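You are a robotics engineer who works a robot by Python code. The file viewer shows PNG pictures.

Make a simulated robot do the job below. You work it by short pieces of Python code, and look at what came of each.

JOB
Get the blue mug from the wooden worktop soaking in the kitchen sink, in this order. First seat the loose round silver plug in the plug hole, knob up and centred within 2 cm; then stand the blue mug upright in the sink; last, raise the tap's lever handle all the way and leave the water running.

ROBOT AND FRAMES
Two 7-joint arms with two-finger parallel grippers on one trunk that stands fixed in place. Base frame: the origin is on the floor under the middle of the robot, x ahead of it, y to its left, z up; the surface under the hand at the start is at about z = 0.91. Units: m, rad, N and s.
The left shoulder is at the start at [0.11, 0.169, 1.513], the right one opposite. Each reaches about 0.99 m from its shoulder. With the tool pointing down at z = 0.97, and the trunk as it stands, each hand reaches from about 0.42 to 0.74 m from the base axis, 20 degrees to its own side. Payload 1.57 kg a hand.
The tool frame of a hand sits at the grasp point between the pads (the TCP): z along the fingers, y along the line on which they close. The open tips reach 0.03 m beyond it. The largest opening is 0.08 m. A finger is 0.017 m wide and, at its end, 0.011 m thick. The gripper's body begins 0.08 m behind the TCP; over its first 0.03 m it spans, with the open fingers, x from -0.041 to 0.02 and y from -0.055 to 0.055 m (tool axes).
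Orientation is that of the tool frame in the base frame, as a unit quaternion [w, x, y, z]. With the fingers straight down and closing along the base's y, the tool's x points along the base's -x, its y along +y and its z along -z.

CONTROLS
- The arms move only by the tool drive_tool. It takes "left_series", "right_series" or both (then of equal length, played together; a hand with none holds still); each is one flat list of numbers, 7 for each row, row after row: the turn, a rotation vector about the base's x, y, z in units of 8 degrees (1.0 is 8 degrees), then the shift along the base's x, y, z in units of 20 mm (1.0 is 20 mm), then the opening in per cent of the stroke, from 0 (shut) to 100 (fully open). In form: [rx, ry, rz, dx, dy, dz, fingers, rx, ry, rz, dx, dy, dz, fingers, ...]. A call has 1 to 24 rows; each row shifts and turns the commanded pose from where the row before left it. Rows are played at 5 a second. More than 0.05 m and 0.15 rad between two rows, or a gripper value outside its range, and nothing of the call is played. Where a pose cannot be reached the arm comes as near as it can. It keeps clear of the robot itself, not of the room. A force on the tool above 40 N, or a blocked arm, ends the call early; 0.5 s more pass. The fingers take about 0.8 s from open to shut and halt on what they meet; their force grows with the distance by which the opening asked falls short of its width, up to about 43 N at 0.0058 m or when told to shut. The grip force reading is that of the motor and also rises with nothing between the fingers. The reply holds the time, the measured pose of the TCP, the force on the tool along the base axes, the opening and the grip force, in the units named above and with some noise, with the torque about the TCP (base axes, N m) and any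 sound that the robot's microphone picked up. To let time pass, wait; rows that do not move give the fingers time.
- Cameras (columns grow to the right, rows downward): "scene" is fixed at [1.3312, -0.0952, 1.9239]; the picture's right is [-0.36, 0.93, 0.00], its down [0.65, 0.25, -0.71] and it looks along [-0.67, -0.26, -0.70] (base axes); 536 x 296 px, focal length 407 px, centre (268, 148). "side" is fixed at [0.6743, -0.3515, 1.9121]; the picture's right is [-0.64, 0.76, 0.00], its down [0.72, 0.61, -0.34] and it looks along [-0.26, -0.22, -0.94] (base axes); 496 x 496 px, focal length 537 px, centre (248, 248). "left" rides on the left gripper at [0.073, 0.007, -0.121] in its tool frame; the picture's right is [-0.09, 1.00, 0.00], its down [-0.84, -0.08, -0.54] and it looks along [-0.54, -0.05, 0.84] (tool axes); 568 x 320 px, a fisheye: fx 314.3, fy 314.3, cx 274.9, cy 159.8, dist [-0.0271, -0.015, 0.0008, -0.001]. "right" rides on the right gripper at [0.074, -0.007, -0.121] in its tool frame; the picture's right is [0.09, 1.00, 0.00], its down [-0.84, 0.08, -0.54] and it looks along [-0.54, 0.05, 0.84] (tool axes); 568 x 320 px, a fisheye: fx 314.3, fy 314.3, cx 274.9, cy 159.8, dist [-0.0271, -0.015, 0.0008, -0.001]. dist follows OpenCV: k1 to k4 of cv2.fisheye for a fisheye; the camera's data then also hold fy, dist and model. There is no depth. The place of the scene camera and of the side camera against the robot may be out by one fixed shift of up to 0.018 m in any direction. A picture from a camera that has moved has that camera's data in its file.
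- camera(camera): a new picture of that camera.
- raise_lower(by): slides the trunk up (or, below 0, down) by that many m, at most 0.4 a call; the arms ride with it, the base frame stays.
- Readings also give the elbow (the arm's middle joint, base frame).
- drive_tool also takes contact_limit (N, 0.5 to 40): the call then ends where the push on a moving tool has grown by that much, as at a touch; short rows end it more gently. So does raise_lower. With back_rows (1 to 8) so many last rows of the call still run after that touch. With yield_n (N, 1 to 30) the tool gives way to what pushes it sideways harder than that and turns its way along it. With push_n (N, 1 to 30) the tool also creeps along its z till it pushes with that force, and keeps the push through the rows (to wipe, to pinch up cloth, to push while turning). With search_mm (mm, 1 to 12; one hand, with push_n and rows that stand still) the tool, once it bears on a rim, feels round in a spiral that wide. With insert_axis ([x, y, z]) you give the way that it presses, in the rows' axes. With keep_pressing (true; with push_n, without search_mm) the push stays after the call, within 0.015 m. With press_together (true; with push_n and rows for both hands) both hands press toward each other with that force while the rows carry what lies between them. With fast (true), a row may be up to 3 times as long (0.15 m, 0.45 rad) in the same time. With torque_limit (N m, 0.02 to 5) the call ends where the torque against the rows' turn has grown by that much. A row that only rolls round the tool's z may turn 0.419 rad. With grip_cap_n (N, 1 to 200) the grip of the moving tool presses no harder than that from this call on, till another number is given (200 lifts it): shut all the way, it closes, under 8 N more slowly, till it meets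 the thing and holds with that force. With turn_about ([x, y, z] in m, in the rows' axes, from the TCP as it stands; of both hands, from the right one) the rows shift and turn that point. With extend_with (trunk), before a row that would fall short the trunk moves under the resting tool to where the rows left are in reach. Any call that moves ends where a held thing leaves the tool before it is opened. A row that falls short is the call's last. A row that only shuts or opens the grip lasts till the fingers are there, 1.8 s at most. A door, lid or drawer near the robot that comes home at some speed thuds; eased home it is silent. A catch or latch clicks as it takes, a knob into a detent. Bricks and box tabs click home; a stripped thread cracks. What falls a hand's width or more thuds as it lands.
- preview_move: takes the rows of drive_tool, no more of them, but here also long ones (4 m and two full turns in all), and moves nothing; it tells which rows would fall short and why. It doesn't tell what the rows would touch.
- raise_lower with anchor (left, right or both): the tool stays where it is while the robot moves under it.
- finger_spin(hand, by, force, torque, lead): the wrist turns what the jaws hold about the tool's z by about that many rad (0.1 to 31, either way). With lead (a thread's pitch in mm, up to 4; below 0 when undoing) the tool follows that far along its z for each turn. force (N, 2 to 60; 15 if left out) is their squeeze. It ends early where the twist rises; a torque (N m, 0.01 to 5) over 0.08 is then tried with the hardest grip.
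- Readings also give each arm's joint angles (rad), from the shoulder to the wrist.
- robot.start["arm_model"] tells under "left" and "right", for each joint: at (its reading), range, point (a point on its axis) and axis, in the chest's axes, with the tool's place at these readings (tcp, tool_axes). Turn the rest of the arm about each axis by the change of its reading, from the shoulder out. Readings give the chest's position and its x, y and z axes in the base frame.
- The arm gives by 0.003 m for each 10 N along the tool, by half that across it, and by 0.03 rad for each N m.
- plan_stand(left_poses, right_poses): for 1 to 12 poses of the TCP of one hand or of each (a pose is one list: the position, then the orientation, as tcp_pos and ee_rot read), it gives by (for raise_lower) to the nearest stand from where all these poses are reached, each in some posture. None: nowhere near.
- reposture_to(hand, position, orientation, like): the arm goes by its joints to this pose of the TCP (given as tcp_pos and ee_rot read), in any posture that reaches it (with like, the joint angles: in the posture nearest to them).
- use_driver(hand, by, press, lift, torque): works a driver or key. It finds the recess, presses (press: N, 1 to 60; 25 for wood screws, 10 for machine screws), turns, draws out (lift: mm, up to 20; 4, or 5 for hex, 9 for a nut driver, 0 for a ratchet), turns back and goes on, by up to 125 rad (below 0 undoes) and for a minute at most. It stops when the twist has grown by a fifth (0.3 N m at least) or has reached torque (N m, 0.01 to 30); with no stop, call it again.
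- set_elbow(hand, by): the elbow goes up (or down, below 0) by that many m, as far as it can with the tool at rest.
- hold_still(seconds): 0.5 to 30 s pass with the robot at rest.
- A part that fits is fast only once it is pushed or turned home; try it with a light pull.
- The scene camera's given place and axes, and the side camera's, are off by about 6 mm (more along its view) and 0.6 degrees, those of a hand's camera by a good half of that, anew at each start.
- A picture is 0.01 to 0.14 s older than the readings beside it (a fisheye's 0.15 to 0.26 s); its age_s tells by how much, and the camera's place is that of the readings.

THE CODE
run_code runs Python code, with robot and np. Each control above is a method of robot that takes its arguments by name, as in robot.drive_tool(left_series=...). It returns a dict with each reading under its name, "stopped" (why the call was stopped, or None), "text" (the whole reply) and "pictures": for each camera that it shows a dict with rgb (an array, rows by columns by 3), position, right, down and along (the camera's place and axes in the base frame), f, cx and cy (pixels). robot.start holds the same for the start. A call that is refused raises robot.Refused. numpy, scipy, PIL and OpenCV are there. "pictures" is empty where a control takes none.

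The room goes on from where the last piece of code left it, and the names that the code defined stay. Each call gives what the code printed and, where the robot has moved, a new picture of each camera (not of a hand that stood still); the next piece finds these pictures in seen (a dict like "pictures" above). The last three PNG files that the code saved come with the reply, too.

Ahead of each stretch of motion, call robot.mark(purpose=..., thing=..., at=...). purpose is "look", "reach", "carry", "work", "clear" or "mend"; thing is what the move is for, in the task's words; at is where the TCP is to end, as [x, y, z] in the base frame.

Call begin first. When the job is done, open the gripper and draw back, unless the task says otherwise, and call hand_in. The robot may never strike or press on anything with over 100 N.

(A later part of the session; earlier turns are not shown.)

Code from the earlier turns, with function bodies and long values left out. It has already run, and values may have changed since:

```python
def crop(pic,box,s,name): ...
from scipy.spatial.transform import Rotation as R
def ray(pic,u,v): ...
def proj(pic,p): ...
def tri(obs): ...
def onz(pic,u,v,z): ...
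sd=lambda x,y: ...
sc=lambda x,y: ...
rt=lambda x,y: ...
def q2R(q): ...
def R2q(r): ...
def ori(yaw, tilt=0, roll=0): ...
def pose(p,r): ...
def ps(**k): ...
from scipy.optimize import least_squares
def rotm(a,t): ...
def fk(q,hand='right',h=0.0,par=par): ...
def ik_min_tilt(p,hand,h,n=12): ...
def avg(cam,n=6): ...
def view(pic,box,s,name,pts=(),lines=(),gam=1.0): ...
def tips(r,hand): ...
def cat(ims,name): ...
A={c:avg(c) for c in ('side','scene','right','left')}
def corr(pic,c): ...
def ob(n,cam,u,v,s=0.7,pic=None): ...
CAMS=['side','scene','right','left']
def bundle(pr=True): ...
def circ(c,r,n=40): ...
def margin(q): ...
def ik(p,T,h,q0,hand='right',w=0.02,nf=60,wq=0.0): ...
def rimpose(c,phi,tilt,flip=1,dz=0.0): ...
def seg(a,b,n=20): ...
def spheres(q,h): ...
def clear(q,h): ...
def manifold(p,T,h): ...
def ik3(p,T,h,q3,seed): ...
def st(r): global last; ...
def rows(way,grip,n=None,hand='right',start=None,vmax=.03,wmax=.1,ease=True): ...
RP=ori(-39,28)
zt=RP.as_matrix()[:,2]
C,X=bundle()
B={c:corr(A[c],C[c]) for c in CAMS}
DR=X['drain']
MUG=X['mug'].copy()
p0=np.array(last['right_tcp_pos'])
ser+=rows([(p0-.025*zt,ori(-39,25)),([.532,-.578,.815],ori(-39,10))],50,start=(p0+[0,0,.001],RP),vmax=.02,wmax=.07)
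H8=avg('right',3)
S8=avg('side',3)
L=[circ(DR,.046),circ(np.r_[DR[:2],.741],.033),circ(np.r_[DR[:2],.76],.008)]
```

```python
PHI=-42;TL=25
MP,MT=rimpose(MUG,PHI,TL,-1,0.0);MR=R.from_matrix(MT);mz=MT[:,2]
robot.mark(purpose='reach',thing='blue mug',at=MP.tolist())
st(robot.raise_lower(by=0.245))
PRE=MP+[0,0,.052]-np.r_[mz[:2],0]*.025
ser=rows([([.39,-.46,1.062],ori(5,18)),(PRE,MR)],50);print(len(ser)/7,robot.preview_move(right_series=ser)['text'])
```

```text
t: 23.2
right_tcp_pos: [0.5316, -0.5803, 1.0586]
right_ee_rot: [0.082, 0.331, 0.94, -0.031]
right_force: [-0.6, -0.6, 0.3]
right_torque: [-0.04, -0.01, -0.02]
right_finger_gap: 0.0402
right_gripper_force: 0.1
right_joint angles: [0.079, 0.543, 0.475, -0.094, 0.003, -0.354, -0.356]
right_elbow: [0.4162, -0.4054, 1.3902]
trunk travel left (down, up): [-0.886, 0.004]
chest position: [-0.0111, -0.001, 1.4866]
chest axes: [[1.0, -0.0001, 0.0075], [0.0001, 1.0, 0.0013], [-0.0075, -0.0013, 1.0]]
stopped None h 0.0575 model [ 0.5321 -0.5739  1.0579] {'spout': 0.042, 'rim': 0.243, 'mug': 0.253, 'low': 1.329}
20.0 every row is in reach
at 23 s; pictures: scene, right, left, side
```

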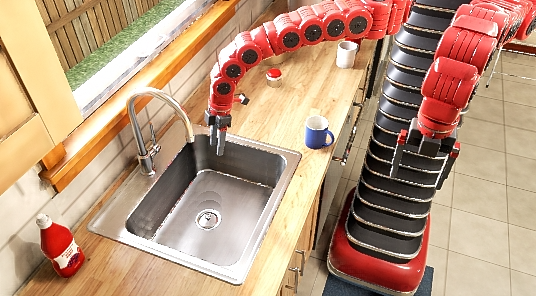

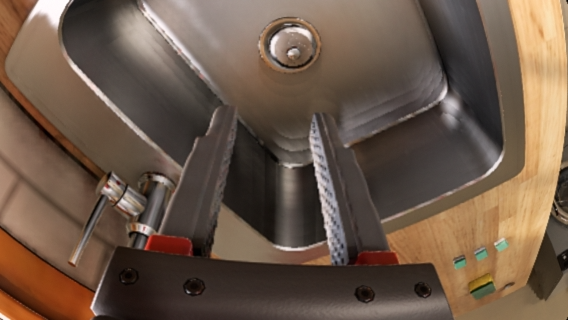

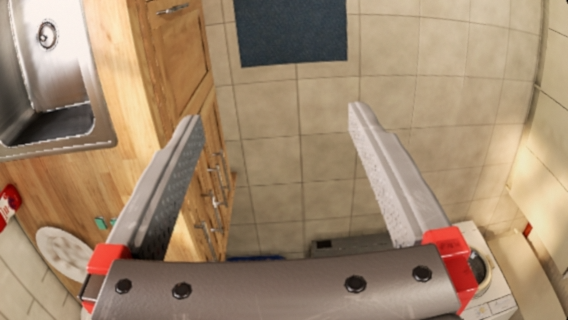

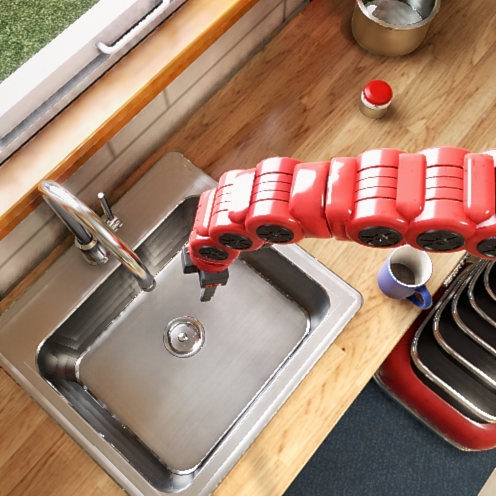

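```python
H9=avg('right')
view(corr(H9,C['right']),(55,155,195,280),9,'a.png',pts=[X['ltip'],X['lbase']],gam=.7)
st(robot.drive_tool(right_series=ser))
H10=avg('right',4);S10=avg('scene',3)
L=[circ(MUG,.04)]+tips(last,'right')
view(corr(H10,C['right']),(150,0,480,260),4,'b.png',lines=L,gam=.8)
```

```text
t: 29.6
right_tcp_pos: [0.2921, -0.3657, 1.0518]
right_ee_rot: [0.197, -0.395, 0.893, 0.087]
right_force: [-0.4, 0.2, -0.1]
right_torque: [-0.01, -0.01, 0.0]
right_finger_gap: 0.0402
right_gripper_force: 0.0
right_joint angles: [1.204, 0.056, 0.527, 0.588, 1.745, -0.632, -1.105]
right_elbow: [0.0501, -0.3804, 1.2359]
right joints allow a turn about the tool's z of: [4.014, -1.745]
trunk travel left (down, up): [-0.886, 0.004]
chest position: [-0.0135, -0.0029, 1.4901]
chest axes: [[1.0, 0.0, 0.0088], [0.0, 1.0, 0.0012], [-0.0088, -0.0012, 1.0]]
stopped None h 0.061 model [ 0.2941 -0.3729  1.0492] {'spout': 0.327, 'rim': 0.215, 'mug': 0.115, 'low': 1.174}
at 30 s; pictures: scene, right, side, a.png, b.png
```

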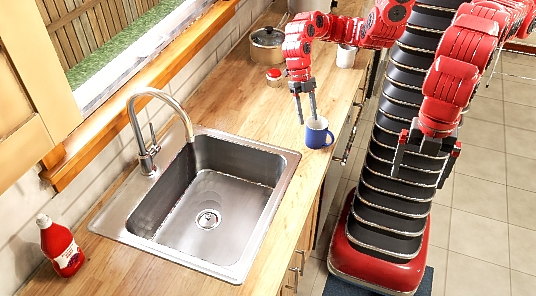

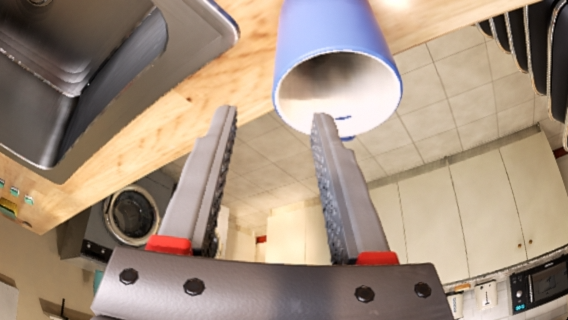

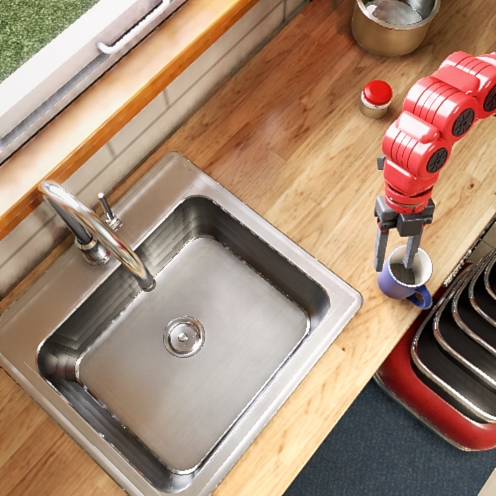

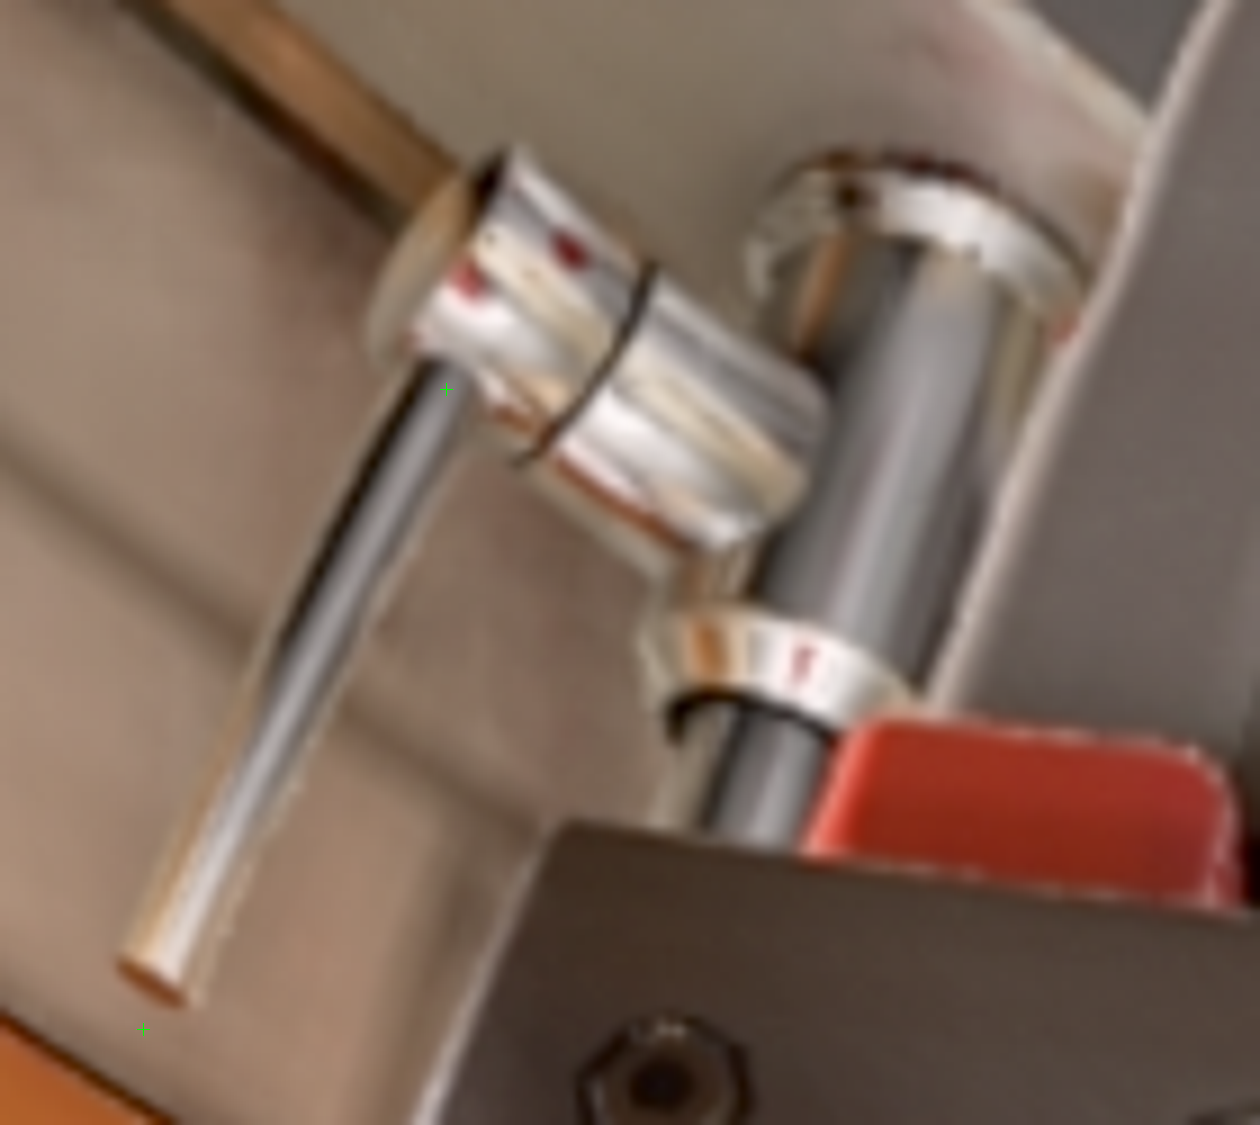

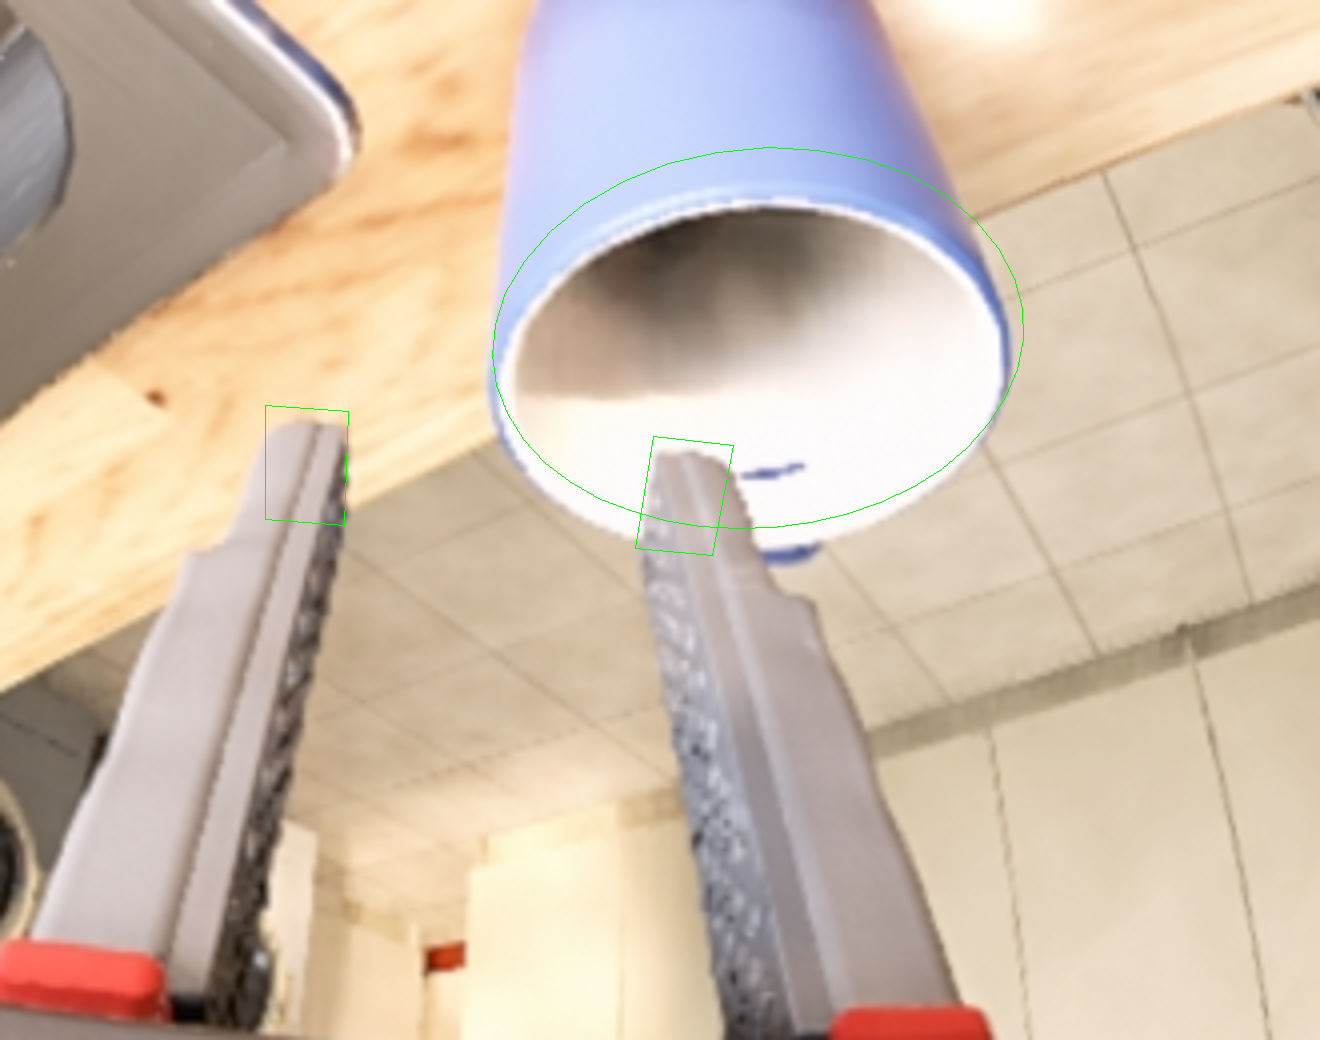

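```python
e=np.array([(492,385),(540,283),(640,220),(770,197),(900,222),(985,290),(1010,370),(980,455),(900,517),(820,543),(620,532),(530,475)])/4+[150,0]
for pic in (H10,corr(H10,C['right'])):
  for z in (0.998,1.002,1.006):
    pts=np.array([onz(pic,u,v,z) for u,v in e])[:,:2]
    r=least_squares(lambda x:np.linalg.norm(pts-x[:2],axis=1)-x[2],[.27,-.33,.04]);print(z,r.x.round(4),r.fun.std().round(4),onz(B['side'],350+482/8,220+364/8,z))
```

```text
0.998 [ 0.2758 -0.3243  0.0403] 0.0004 [ 0.2694 -0.3325  0.998 ]
1.002 [ 0.2741 -0.3283  0.0391] 0.0004 [ 0.2712 -0.3326  1.002 ]
1.006 [ 0.2724 -0.3323  0.0379] 0.0004 [ 0.2731 -0.3327  1.006 ]
0.998 [ 0.2756 -0.3243  0.0405] 0.0004 [ 0.2694 -0.3325  0.998 ]
1.002 [ 0.2739 -0.3283  0.0393] 0.0004 [ 0.2712 -0.3326  1.002 ]
1.006 [ 0.2721 -0.3323  0.0381] 0.0004 [ 0.2731 -0.3327  1.006 ]
at 30 s; pictures: none, as the robot has not moved
```

```python
MUG=np.array([.273,-.330,1.003]);ph=np.radians(PHI);rad=np.array([np.cos(ph),np.sin(ph),0]);tan=np.array([-np.sin(ph),np.cos(ph),0])
MP=MUG+.037*rad-.006*tan+[0,0,-.002];print(MP)
ser=rows([(MP,MR)],[50,42],n=5);print(robot.preview_move(right_series=ser)['text'])
st(robot.drive_tool(right_series=ser))
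if last['stopped'] is None and np.linalg.norm(np.array(last['right_tcp_pos'])-MP)<.004 and np.linalg.norm(last['right_force'])<2.5:
    st(robot.drive_tool(right_series=[0,0,0,0,0,0,26,0,0,0,0,0,0,13,0,0,0,0,0,0,0],grip_cap_n=35))
H11=avg('right',3)
view(corr(H11,C['right']),(150,0,480,260),4,'a.png',lines=[circ(MUG,.039)],gam=.8)
cat([view(corr(avg('side',2),C['side']),(360,215,455,325),7,None,lines=[circ(MUG,.039)]),view(corr(avg('scene',2),C['scene']),(285,95,345,160),11,None,lines=[circ(MUG,.039)])],'b.png')
```

```text
[ 0.29648157 -0.3592167   1.001     ]
every row is in reach
t: 31.2
right_tcp_pos: [0.2954, -0.3598, 1.0021]
right_ee_rot: [0.2, -0.396, 0.892, 0.085]
right_force: [-0.8, 0.9, 0.0]
right_torque: [0.01, 0.02, 0.04]
right_finger_gap: 0.0342
right_gripper_force: 0.1
right_joint angles: [1.1, 0.012, 0.531, 0.559, 1.602, -0.592, -1.211]
right_elbow: [0.0567, -0.362, 1.2057]
right joints allow a turn about the tool's z of: [4.189, -1.745]
trunk travel left (down, up): [-0.886, 0.004]
chest position: [-0.0124, -0.002, 1.4879]
chest axes: [[1.0, 0.0, 0.0088], [0.0, 1.0, 0.0011], [-0.0088, -0.0011, 1.0]]
stopped None h 0.0588 model [ 0.2964 -0.3701  0.9987] {'spout': 0.328, 'rim': 0.168, 'mug': 0.064, 'low': 1.157}
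t: 32.9
right_tcp_pos: [0.2957, -0.3593, 1.0023]
right_ee_rot: [0.198, -0.395, 0.892, 0.093]
right_force: [-0.8, 0.3, 1.8]
right_mean force: [-0.44, 0.27, 0.89]
right_torque: [0.36, 0.26, 0.01]
right_finger_gap: 0.0078
right_gripper_force: 34.4
right_joint angles: [1.087, 0.014, 0.525, 0.555, 1.6, -0.599, -1.206]
right_elbow: [0.0529, -0.3666, 1.2076]
right joints allow a turn about the tool's z of: [4.189, -1.745]
trunk travel left (down, up): [-0.886, 0.004]
chest position: [-0.0126, -0.0019, 1.4879]
chest axes: [[1.0, 0.0, 0.0089], [0.0, 1.0, 0.001], [-0.0089, -0.001, 1.0]]
stopped None h 0.0588 model [ 0.2968 -0.3685  0.9983] {'spout': 0.327, 'rim': 0.166, 'mug': 0.064, 'low': 1.156}
at 33 s; pictures: scene, right, side, a.png, b.png
```

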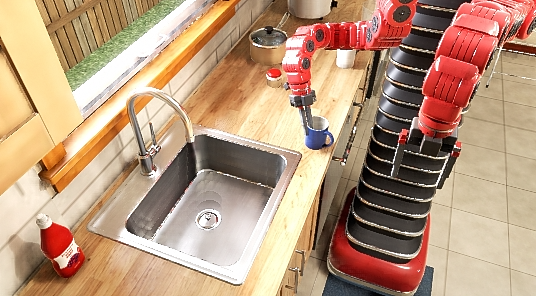

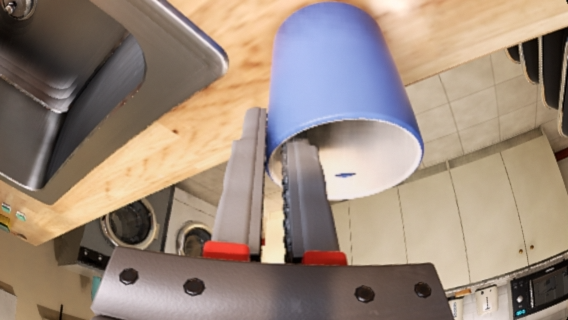

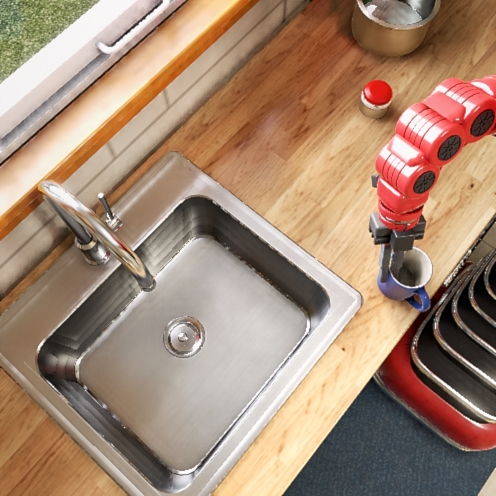

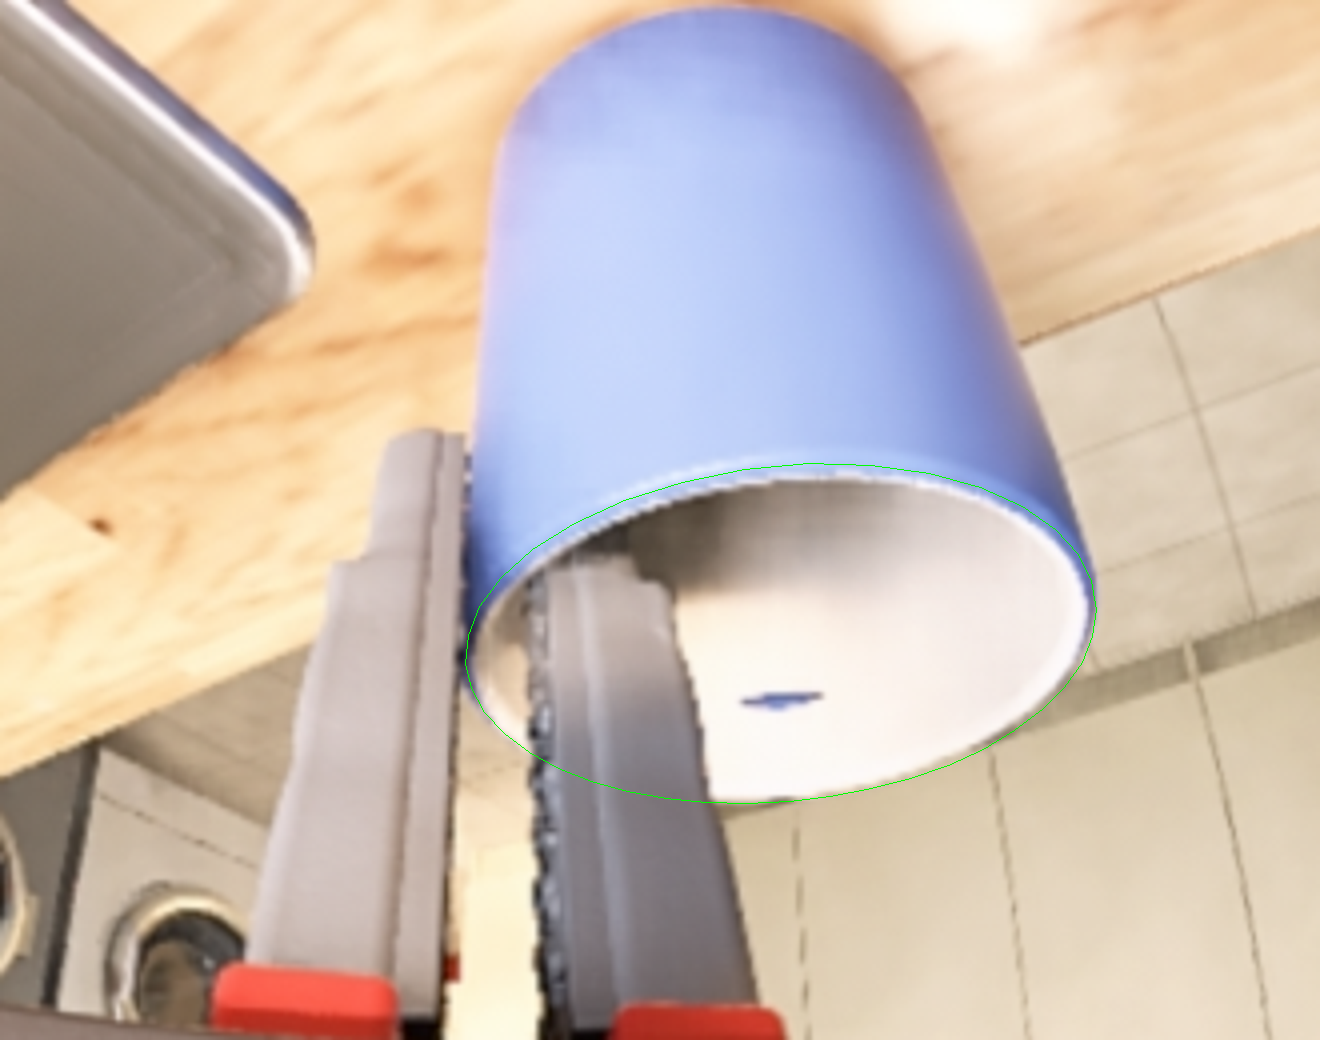

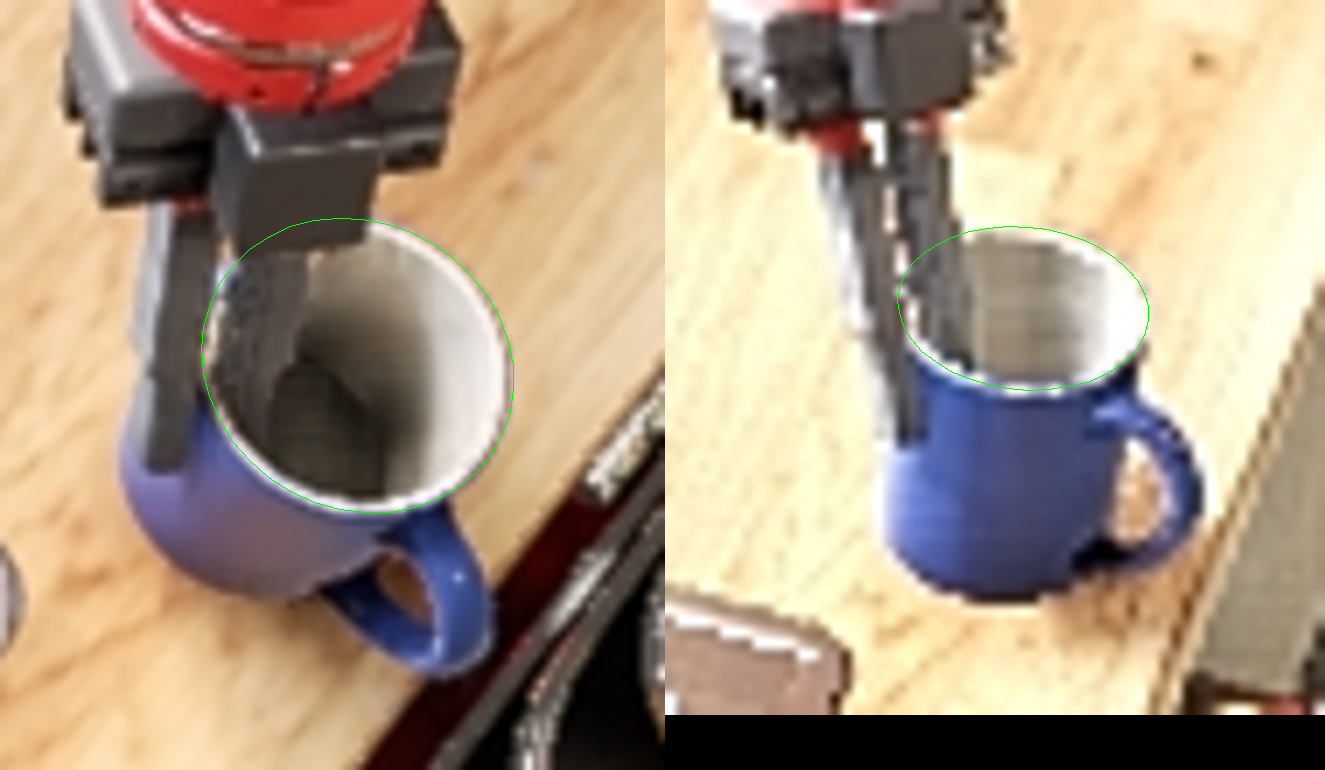

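```python
MUGP=np.array([[9.,9,9]])
G0=(np.array(last['right_tcp_pos']),q2R(last['right_ee_rot']))
for h in (0,-.05,-.1,-.15):
    print(h);manifold(np.array([.505,-.545,.832]),ori(-45,25).as_matrix(),h)
ob('ltip','right',55+152/9,155+983/9,.8,H9);ob('lbase','right',55+447/9,155+375/9,1.2,H9)
C,X=bundle();B={c:corr(A[c],C[c]) for c in CAMS}
print('lever')
for h in (-.05,-.1,-.15):
  for yaw,tl_ in ((-75,60),(-90,65),(-90,80)):
    Rl=ori(yaw,tl_);p=np.array([.54,-.812,1.05])-.012*Rl.as_matrix()[:,2]
    q,e1,e2=ik(p,Rl.as_matrix(),h,np.array([.5,.4,.3,.1,0,-.2,0]));print(h,yaw,tl_,q.round(2),round(e1,4),round(e2,3),clear(q,h))
```

```text
0
    [ 1.48  0.44 -0.45 -0.19 -0.95 -0.11  1.01] {'spout': 0.167, 'rim': 0.02, 'mug': 14.735, 'low': 1.125}
    [ 1.52  0.14 -0.45  0.17 -0.77 -0.32 -0.08] {'spout': 0.167, 'rim': 0.02, 'mug': 14.735, 'low': 1.063}
    [ 1.18  0.49 -0.3  -0.26 -1.46 -0.05  1.62] {'spout': 0.167, 'rim': 0.02, 'mug': 14.735, 'low': 1.137}
    [ 1.21  0.16 -0.3   0.24 -0.49 -0.36 -0.1 ] {'spout': 0.167, 'rim': 0.02, 'mug': 14.735, 'low': 1.051}
    [ 0.95  0.5  -0.15 -0.29  0.78  0.03 -0.66] {'spout': 0.167, 'rim': 0.02, 'mug': 14.735, 'low': 1.141}
    [ 0.97  0.16 -0.15  0.27 -0.24 -0.38 -0.05] {'spout': 0.167, 'rim': 0.02, 'mug': 14.735, 'low': 1.04}
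    [ 0.75  0.51  0.   -0.3   0.14  0.03 -0.11] {'spout': 0.166, 'rim': 0.02, 'mug': 14.735, 'low': 1.142}
    [ 0.75  0.16  0.    0.28 -0.01 -0.39  0.03] {'spout': 0.167, 'rim': 0.02, 'mug': 14.735, 'low': 1.036}
    [ 0.55  0.5   0.15 -0.29 -0.53  0.03  0.48] {'spout': 0.167, 'rim': 0.02, 'mug': 14.735, 'low': 1.141}
    [ 0.54  0.16  0.15  0.27  0.21 -0.38  0.12] {'spout': 0.167, 'rim': 0.02, 'mug': 14.735, 'low': 1.04}
    [ 0.33  0.49  0.3  -0.26  1.46 -0.04 -1.57] {'spout': 0.167, 'rim': 0.02, 'mug': 14.735, 'low': 1.137}
    [ 0.3   0.16  0.3   0.24  0.46 -0.36  0.18] {'spout': 0.167, 'rim': 0.02, 'mug': 14.735, 'low': 1.051}
    [ 0.03  0.43  0.45 -0.19  0.9  -0.1  -0.9 ] {'spout': 0.167, 'rim': 0.02, 'mug': 14.735, 'low': 1.125}
    [-0.01  0.14  0.45  0.17  0.74 -0.32  0.16] {'spout': 0.167, 'rim': 0.02, 'mug': 14.735, 'low': 1.063}
-0.05
    [ 1.3   0.56 -0.45 -0.3  -1.16 -0.03  1.53] {'spout': 0.167, 'rim': 0.02, 'mug': 14.76, 'low': 1.137}
    [ 1.36  0.13 -0.45  0.27 -0.73 -0.4  -0.22] {'spout': 0.167, 'rim': 0.02, 'mug': 14.76, 'low': 1.034}
    [ 1.12  0.14 -0.3   0.32 -0.48 -0.44 -0.17] {'spout': 0.167, 'rim': 0.02, 'mug': 14.76, 'low': 1.015}
    [ 0.93  0.15 -0.15  0.34 -0.24 -0.46 -0.08] {'spout': 0.167, 'rim': 0.02, 'mug': 14.76, 'low': 1.003}
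    [ 0.75  0.15  0.    0.35 -0.01 -0.47  0.03] {'spout': 0.167, 'rim': 0.02, 'mug': 14.76, 'low': 0.999}
    [ 0.58  0.15  0.15  0.34  0.22 -0.46  0.14] {'spout': 0.167, 'rim': 0.02, 'mug': 14.76, 'low': 1.003}
    [ 0.38  0.14  0.3   0.32  0.45 -0.44  0.23] {'spout': 0.167, 'rim': 0.02, 'mug': 14.76, 'low': 1.015}
    [ 0.21  0.56  0.45 -0.3   1.13 -0.02 -1.45] {'spout': 0.167, 'rim': 0.02, 'mug': 14.76, 'low': 1.137}
    [ 0.14  0.13  0.45  0.27  0.7  -0.4   0.28] {'spout': 0.167, 'rim': 0.02, 'mug': 14.76, 'low': 1.034}
    [-0.14  0.49  0.6  -0.2   0.64 -0.12 -0.82] {'spout': 0.167, 'rim': 0.02, 'mug': 14.76, 'low': 1.121}
    [-0.21  0.09  0.6   0.18  1.02 -0.35  0.25] {'spout': 0.167, 'rim': 0.02, 'mug': 14.76, 'low': 1.054}
-0.1
    [ 1.24  0.13 -0.45  0.34 -0.72 -0.47 -0.27] {'spout': 0.167, 'rim': 0.02, 'mug': 14.786, 'low': 0.999}
    [ 1.05  0.15 -0.3   0.37 -0.49 -0.5  -0.2 ] {'spout': 0.167, 'rim': 0.02, 'mug': 14.786, 'low': 0.979}
    [ 0.89  0.15 -0.15  0.39 -0.25 -0.53 -0.09] {'spout': 0.167, 'rim': 0.02, 'mug': 14.786, 'low': 0.965}
    [ 0.75  0.16  0.    0.4  -0.01 -0.54  0.03] {'spout': 0.167, 'rim': 0.02, 'mug': 14.786, 'low': 0.96}
    [ 0.61  0.15  0.15  0.39  0.23 -0.53  0.15] {'spout': 0.167, 'rim': 0.02, 'mug': 14.786, 'low': 0.965}
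    [ 0.45  0.15  0.3   0.37  0.46 -0.51  0.26] {'spout': 0.167, 'rim': 0.02, 'mug': 14.786, 'low': 0.979}
    [ 0.26  0.13  0.45  0.34  0.7  -0.47  0.34] {'spout': 0.167, 'rim': 0.02, 'mug': 14.786, 'low': 0.999}
    [ 0.    0.1   0.6   0.28  0.96 -0.42  0.36] {'spout': 0.167, 'rim': 0.02, 'mug': 14.786, 'low': 1.025}
-0.15
    [ 1.15  0.15 -0.45  0.39 -0.75 -0.53 -0.31] {'spout': 0.167, 'rim': 0.02, 'mug': 14.811, 'low': 0.963}
    [ 0.99  0.16 -0.3   0.41 -0.52 -0.57 -0.23] {'spout': 0.167, 'rim': 0.02, 'mug': 14.811, 'low': 0.942}
    [ 0.87  0.17 -0.15  0.43 -0.27 -0.59 -0.11] {'spout': 0.167, 'rim': 0.02, 'mug': 14.811, 'low': 0.928}
    [ 0.75  0.17  0.    0.44 -0.01 -0.6   0.03] {'spout': 0.167, 'rim': 0.02, 'mug': 14.811, 'low': 0.923}
    [ 0.64  0.17  0.15  0.43  0.24 -0.59  0.16] {'spout': 0.167, 'rim': 0.02, 'mug': 14.811, 'low': 0.928}
    [ 0.51  0.16  0.3   0.42  0.49 -0.57  0.28] {'spout': 0.167, 'rim': 0.02, 'mug': 14.811, 'low': 0.942}
    [ 0.36  0.15  0.45  0.39  0.72 -0.53  0.37] {'spout': 0.167, 'rim': 0.02, 'mug': 14.811, 'low': 0.963}
    [ 0.15  0.12  0.6   0.34  0.96 -0.49  0.4 ] {'spout': 0.167, 'rim': 0.02, 'mug': 14.811, 'low': 0.988}
cost 9.411304379890023 67 []
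side [-0.006   0.0031  0.0072  0.0003 -0.0065  0.0008]
scene [-0.0067 -0.0033  0.0141  0.0015 -0.0005  0.0042]
right [ 0.0007 -0.0004 -0.0015 -0.0024 -0.0039  0.0012]
left [ 0.0006  0.     -0.0007 -0.0012 -0.0044 -0.0048]
c1 [ 0.3395 -0.3613  0.9011]
c2 [ 0.8673 -0.3623  0.911 ]
disc [ 0.6458 -0.6042  0.7459]
drain [ 0.604  -0.611   0.7369]
knob [ 0.6472 -0.6052  0.7602]
knot [ 0.4425 -0.3319  0.9052]
lbase [ 0.5438 -0.8143  0.9754]
ltip [ 0.5381 -0.8144  1.0656]
mug [ 0.2703 -0.3327  1.0002]
plug [ 0.6469 -0.6045  0.7403]
spout [ 0.6053 -0.6257  1.1094]
lever
-0.05 -75 60 [ 0.58  0.36  0.18  0.15 -0.37 -0.26  0.62] 0.0 0.0 {'spout': 0.059, 'rim': 0.148, 'mug': 14.76, 'low': 1.131}
-0.05 -90 65 [ 0.77  0.46 -0.03 -0.01 -1.21 -0.27  1.5 ] 0.0 0.0 {'spout': 0.011, 'rim': 0.141, 'mug': 14.76, 'low': 1.165}
-0.05 -90 80 [ 0.75  0.43 -0.03 -0.04 -1.72 -0.28  1.98] 0.0023 0.02 {'spout': 0.022, 'rim': 0.11, 'mug': 14.76, 'low': 1.117}
-0.1 -75 60 [ 0.58  0.37  0.19  0.19 -0.3  -0.31  0.52] 0.0 0.0 {'spout': 0.059, 'rim': 0.148, 'mug': 14.786, 'low': 1.095}
-0.1 -90 65 [ 0.71  0.42  0.02  0.1  -0.95 -0.32  1.11] 0.0 0.0 {'spout': 0.011, 'rim': 0.141, 'mug': 14.786, 'low': 1.12}
-0.1 -90 80 [ 0.66  0.39  0.03  0.08 -1.39 -0.29  1.52] 0.0 0.0 {'spout': 0.017, 'rim': 0.107, 'mug': 14.786, 'low': 1.076}
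-0.15 -75 60 [ 0.53  0.39  0.23  0.2  -0.24 -0.35  0.45] 0.0 0.0 {'spout': 0.059, 'rim': 0.148, 'mug': 14.811, 'low': 1.065}
-0.15 -90 65 [ 0.58  0.43  0.11  0.12 -0.8  -0.34  0.95] 0.0 0.0 {'spout': 0.011, 'rim': 0.141, 'mug': 14.811, 'low': 1.088}
-0.15 -90 80 [ 0.46  0.39  0.16  0.12 -1.13 -0.28  1.29] 0.0 0.0 {'spout': 0.017, 'rim': 0.107, 'mug': 14.811, 'low': 1.049}
at 33 s; pictures: none, as the robot has not moved
```

```python
PL=np.array([.508,-.543,.832]);PR=ori(-50,25)
robot.mark(purpose='carry',thing='blue mug',at=PL.tolist())
ser=rows([(MP+[.003,-.003,.035],MR),([.39,-.45,1.052],ori(0,25)),([.508,-.543,1.015],PR)],0,start=(MP,MR))
t=robot.preview_move(right_series=ser)['text'];print(len(ser)/7,t)
if t.startswith('every'):
    st(robot.drive_tool(right_series=ser))
    H12=avg('right',4);S12=avg('side',3);N12=avg('scene',3)
    def held(r):
        p=np.array(r['right_tcp_pos']);Rr=q2R(r['right_ee_rot'])*G0[1].inv()
        return [Rr.apply(c-G0[0])+p for c in (circ(MUG,.039),circ(MUG-[0,0,.09],.038))]
    L=held(last)
    view(corr(H12,C['right']),(150,0,480,260),4,'a.png',lines=L,gam=.8)
    cat([view(corr(S12,C['side']),(170,240,300,370),6,None,lines=L),view(corr(N12,C['scene']),(200,110,280,200),9,None,lines=L)],'b.png')
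```

```text
23.0 every row is in reach
t: 38.1
right_tcp_pos: [0.5069, -0.5438, 1.0168]
right_ee_rot: [0.194, 0.411, 0.886, -0.093]
right_force: [-0.4, -0.6, -2.6]
right_torque: [-0.01, 0.09, 0.01]
right_finger_gap: 0.0073
right_gripper_force: 33.8
right_joint angles: [0.271, 0.136, 0.447, 0.368, 0.646, -0.515, 0.48]
right_elbow: [0.2701, -0.3851, 1.2166]
right joints allow a turn about the tool's z of: [3.142, -3.491]
trunk travel left (down, up): [-0.886, 0.004]
chest position: [-0.0121, -0.0026, 1.4883]
chest axes: [[1.0, 0.0, 0.008], [0.0, 1.0, 0.0015], [-0.008, -0.0015, 1.0]]
stopped None h 0.0592 model [ 0.5075 -0.5348  1.0123] {'spout': 0.112, 'rim': 0.165, 'mug': 14.705, 'low': 1.163}
at 38 s; pictures: scene, right, side, a.png, b.png
```

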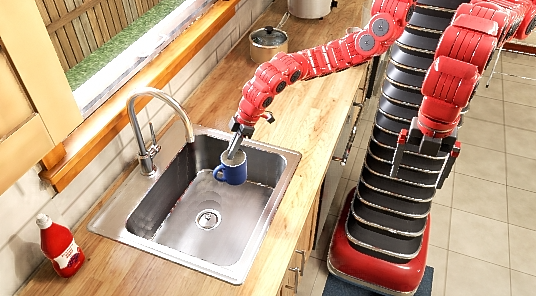

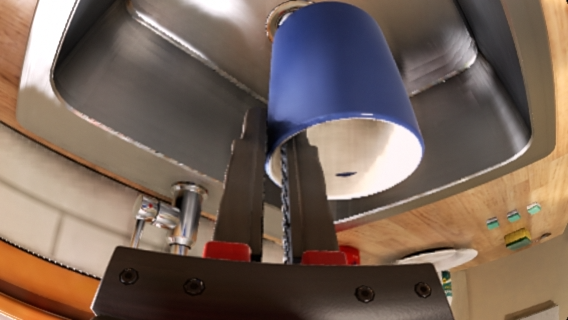

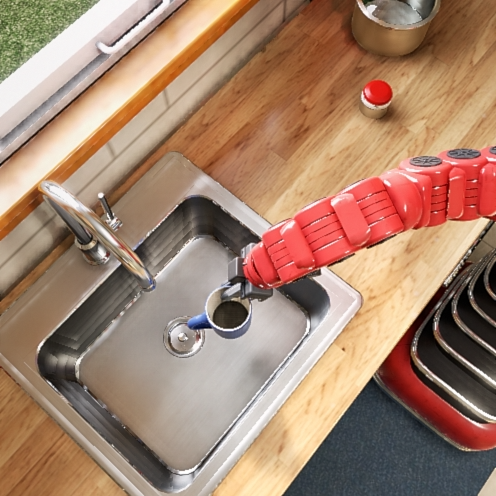

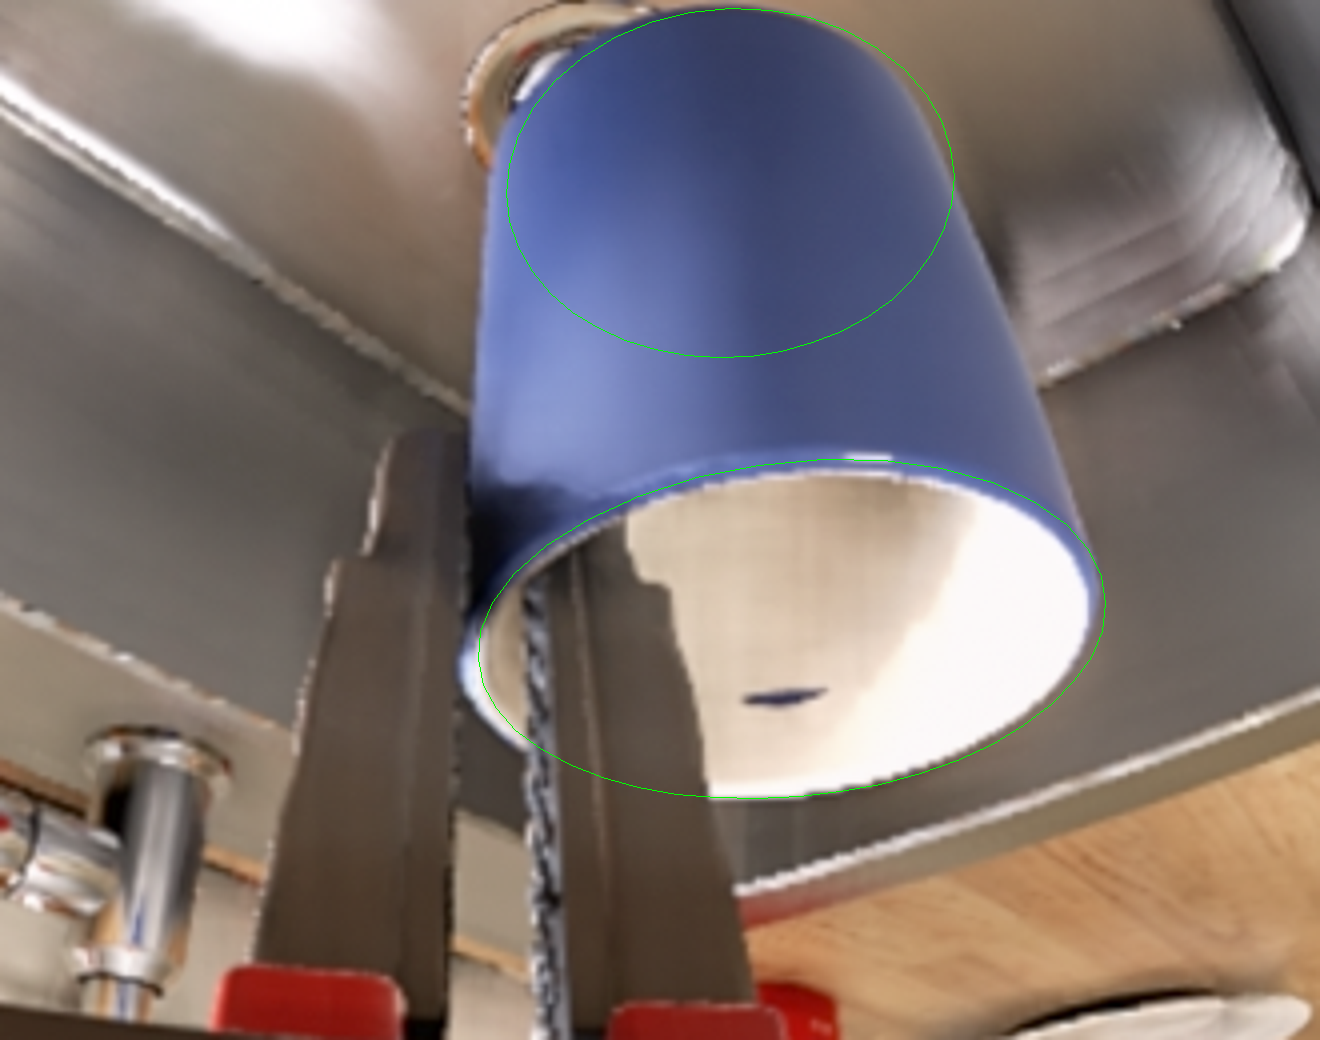

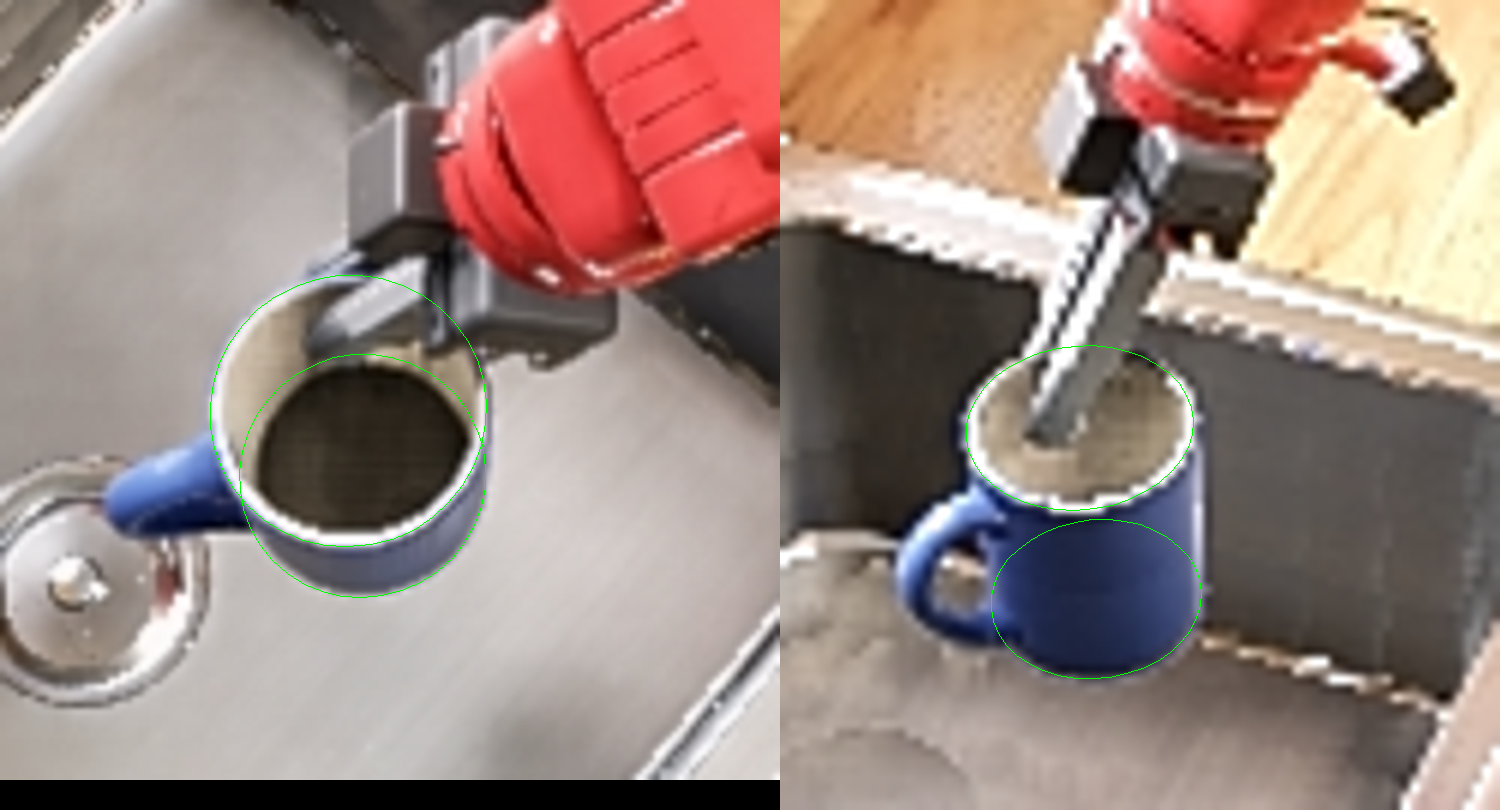

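```python
st(robot.raise_lower(by=-0.165))
if last['stopped'] is None:
    st(robot.drive_tool(right_series=[0,0,0,0,0,-0.22,0]*2+[0,0,0,0,0,-0.12,0]*10,contact_limit=3))
```

```text
t: 41.0
right_tcp_pos: [0.506, -0.5446, 0.8515]
right_ee_rot: [0.196, 0.412, 0.885, -0.092]
right_force: [-0.2, -0.4, -2.9]
right_torque: [-0.04, 0.06, 0.0]
right_finger_gap: 0.0073
right_gripper_force: 33.7
right_joint angles: [0.272, 0.133, 0.449, 0.368, 0.656, -0.51, 0.482]
right_elbow: [0.2696, -0.385, 1.0501]
trunk travel left (down, up): [-0.721, 0.169]
chest position: [-0.0114, -0.0015, 1.3265]
chest axes: [[1.0, 0.0, 0.0081], [0.0, 1.0, 0.0015], [-0.0081, -0.0015, 1.0]]
stopped None h -0.1026 model [ 0.5071 -0.5342  0.8484] {'spout': 0.165, 'rim': 0.032, 'mug': 14.787, 'low': 1.0}
t: 43.2
right_tcp_pos: [0.5064, -0.5442, 0.8341]
right_ee_rot: [0.196, 0.412, 0.885, -0.091]
right_force: [-0.3, -0.2, -3.5]
right_torque: [-0.09, 0.01, -0.02]
right_finger_gap: 0.0073
right_gripper_force: 33.3
right_joint angles: [0.253, 0.129, 0.442, 0.353, 0.637, -0.49, 0.468]
right_elbow: [0.2706, -0.3837, 1.0404]
right joints allow a turn about the tool's z of: [3.142, -3.491]
trunk travel left (down, up): [-0.723, 0.167]
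chest position: [-0.0112, -0.0009, 1.3222]
chest axes: [[1.0, 0.0001, 0.0079], [-0.0002, 1.0, 0.0014], [-0.0079, -0.0014, 1.0]]
stopped in row 8 (right hand): the force on the tool changed by as much as was asked; the commanded pose now lies on the row's line, as far along as the tool got
stopped stopped in row 8 (right hand): the force on the tool changed by as much as was asked; the commanded pose now lies on the row's line, as far along as the tool got h -0.1069 model [ 0.5065 -0.5361  0.8284] {'spout': 0.172, 'rim': 0.028, 'mug': 14.789, 'low': 0.991}
at 43 s; pictures: scene, right, left, side
```

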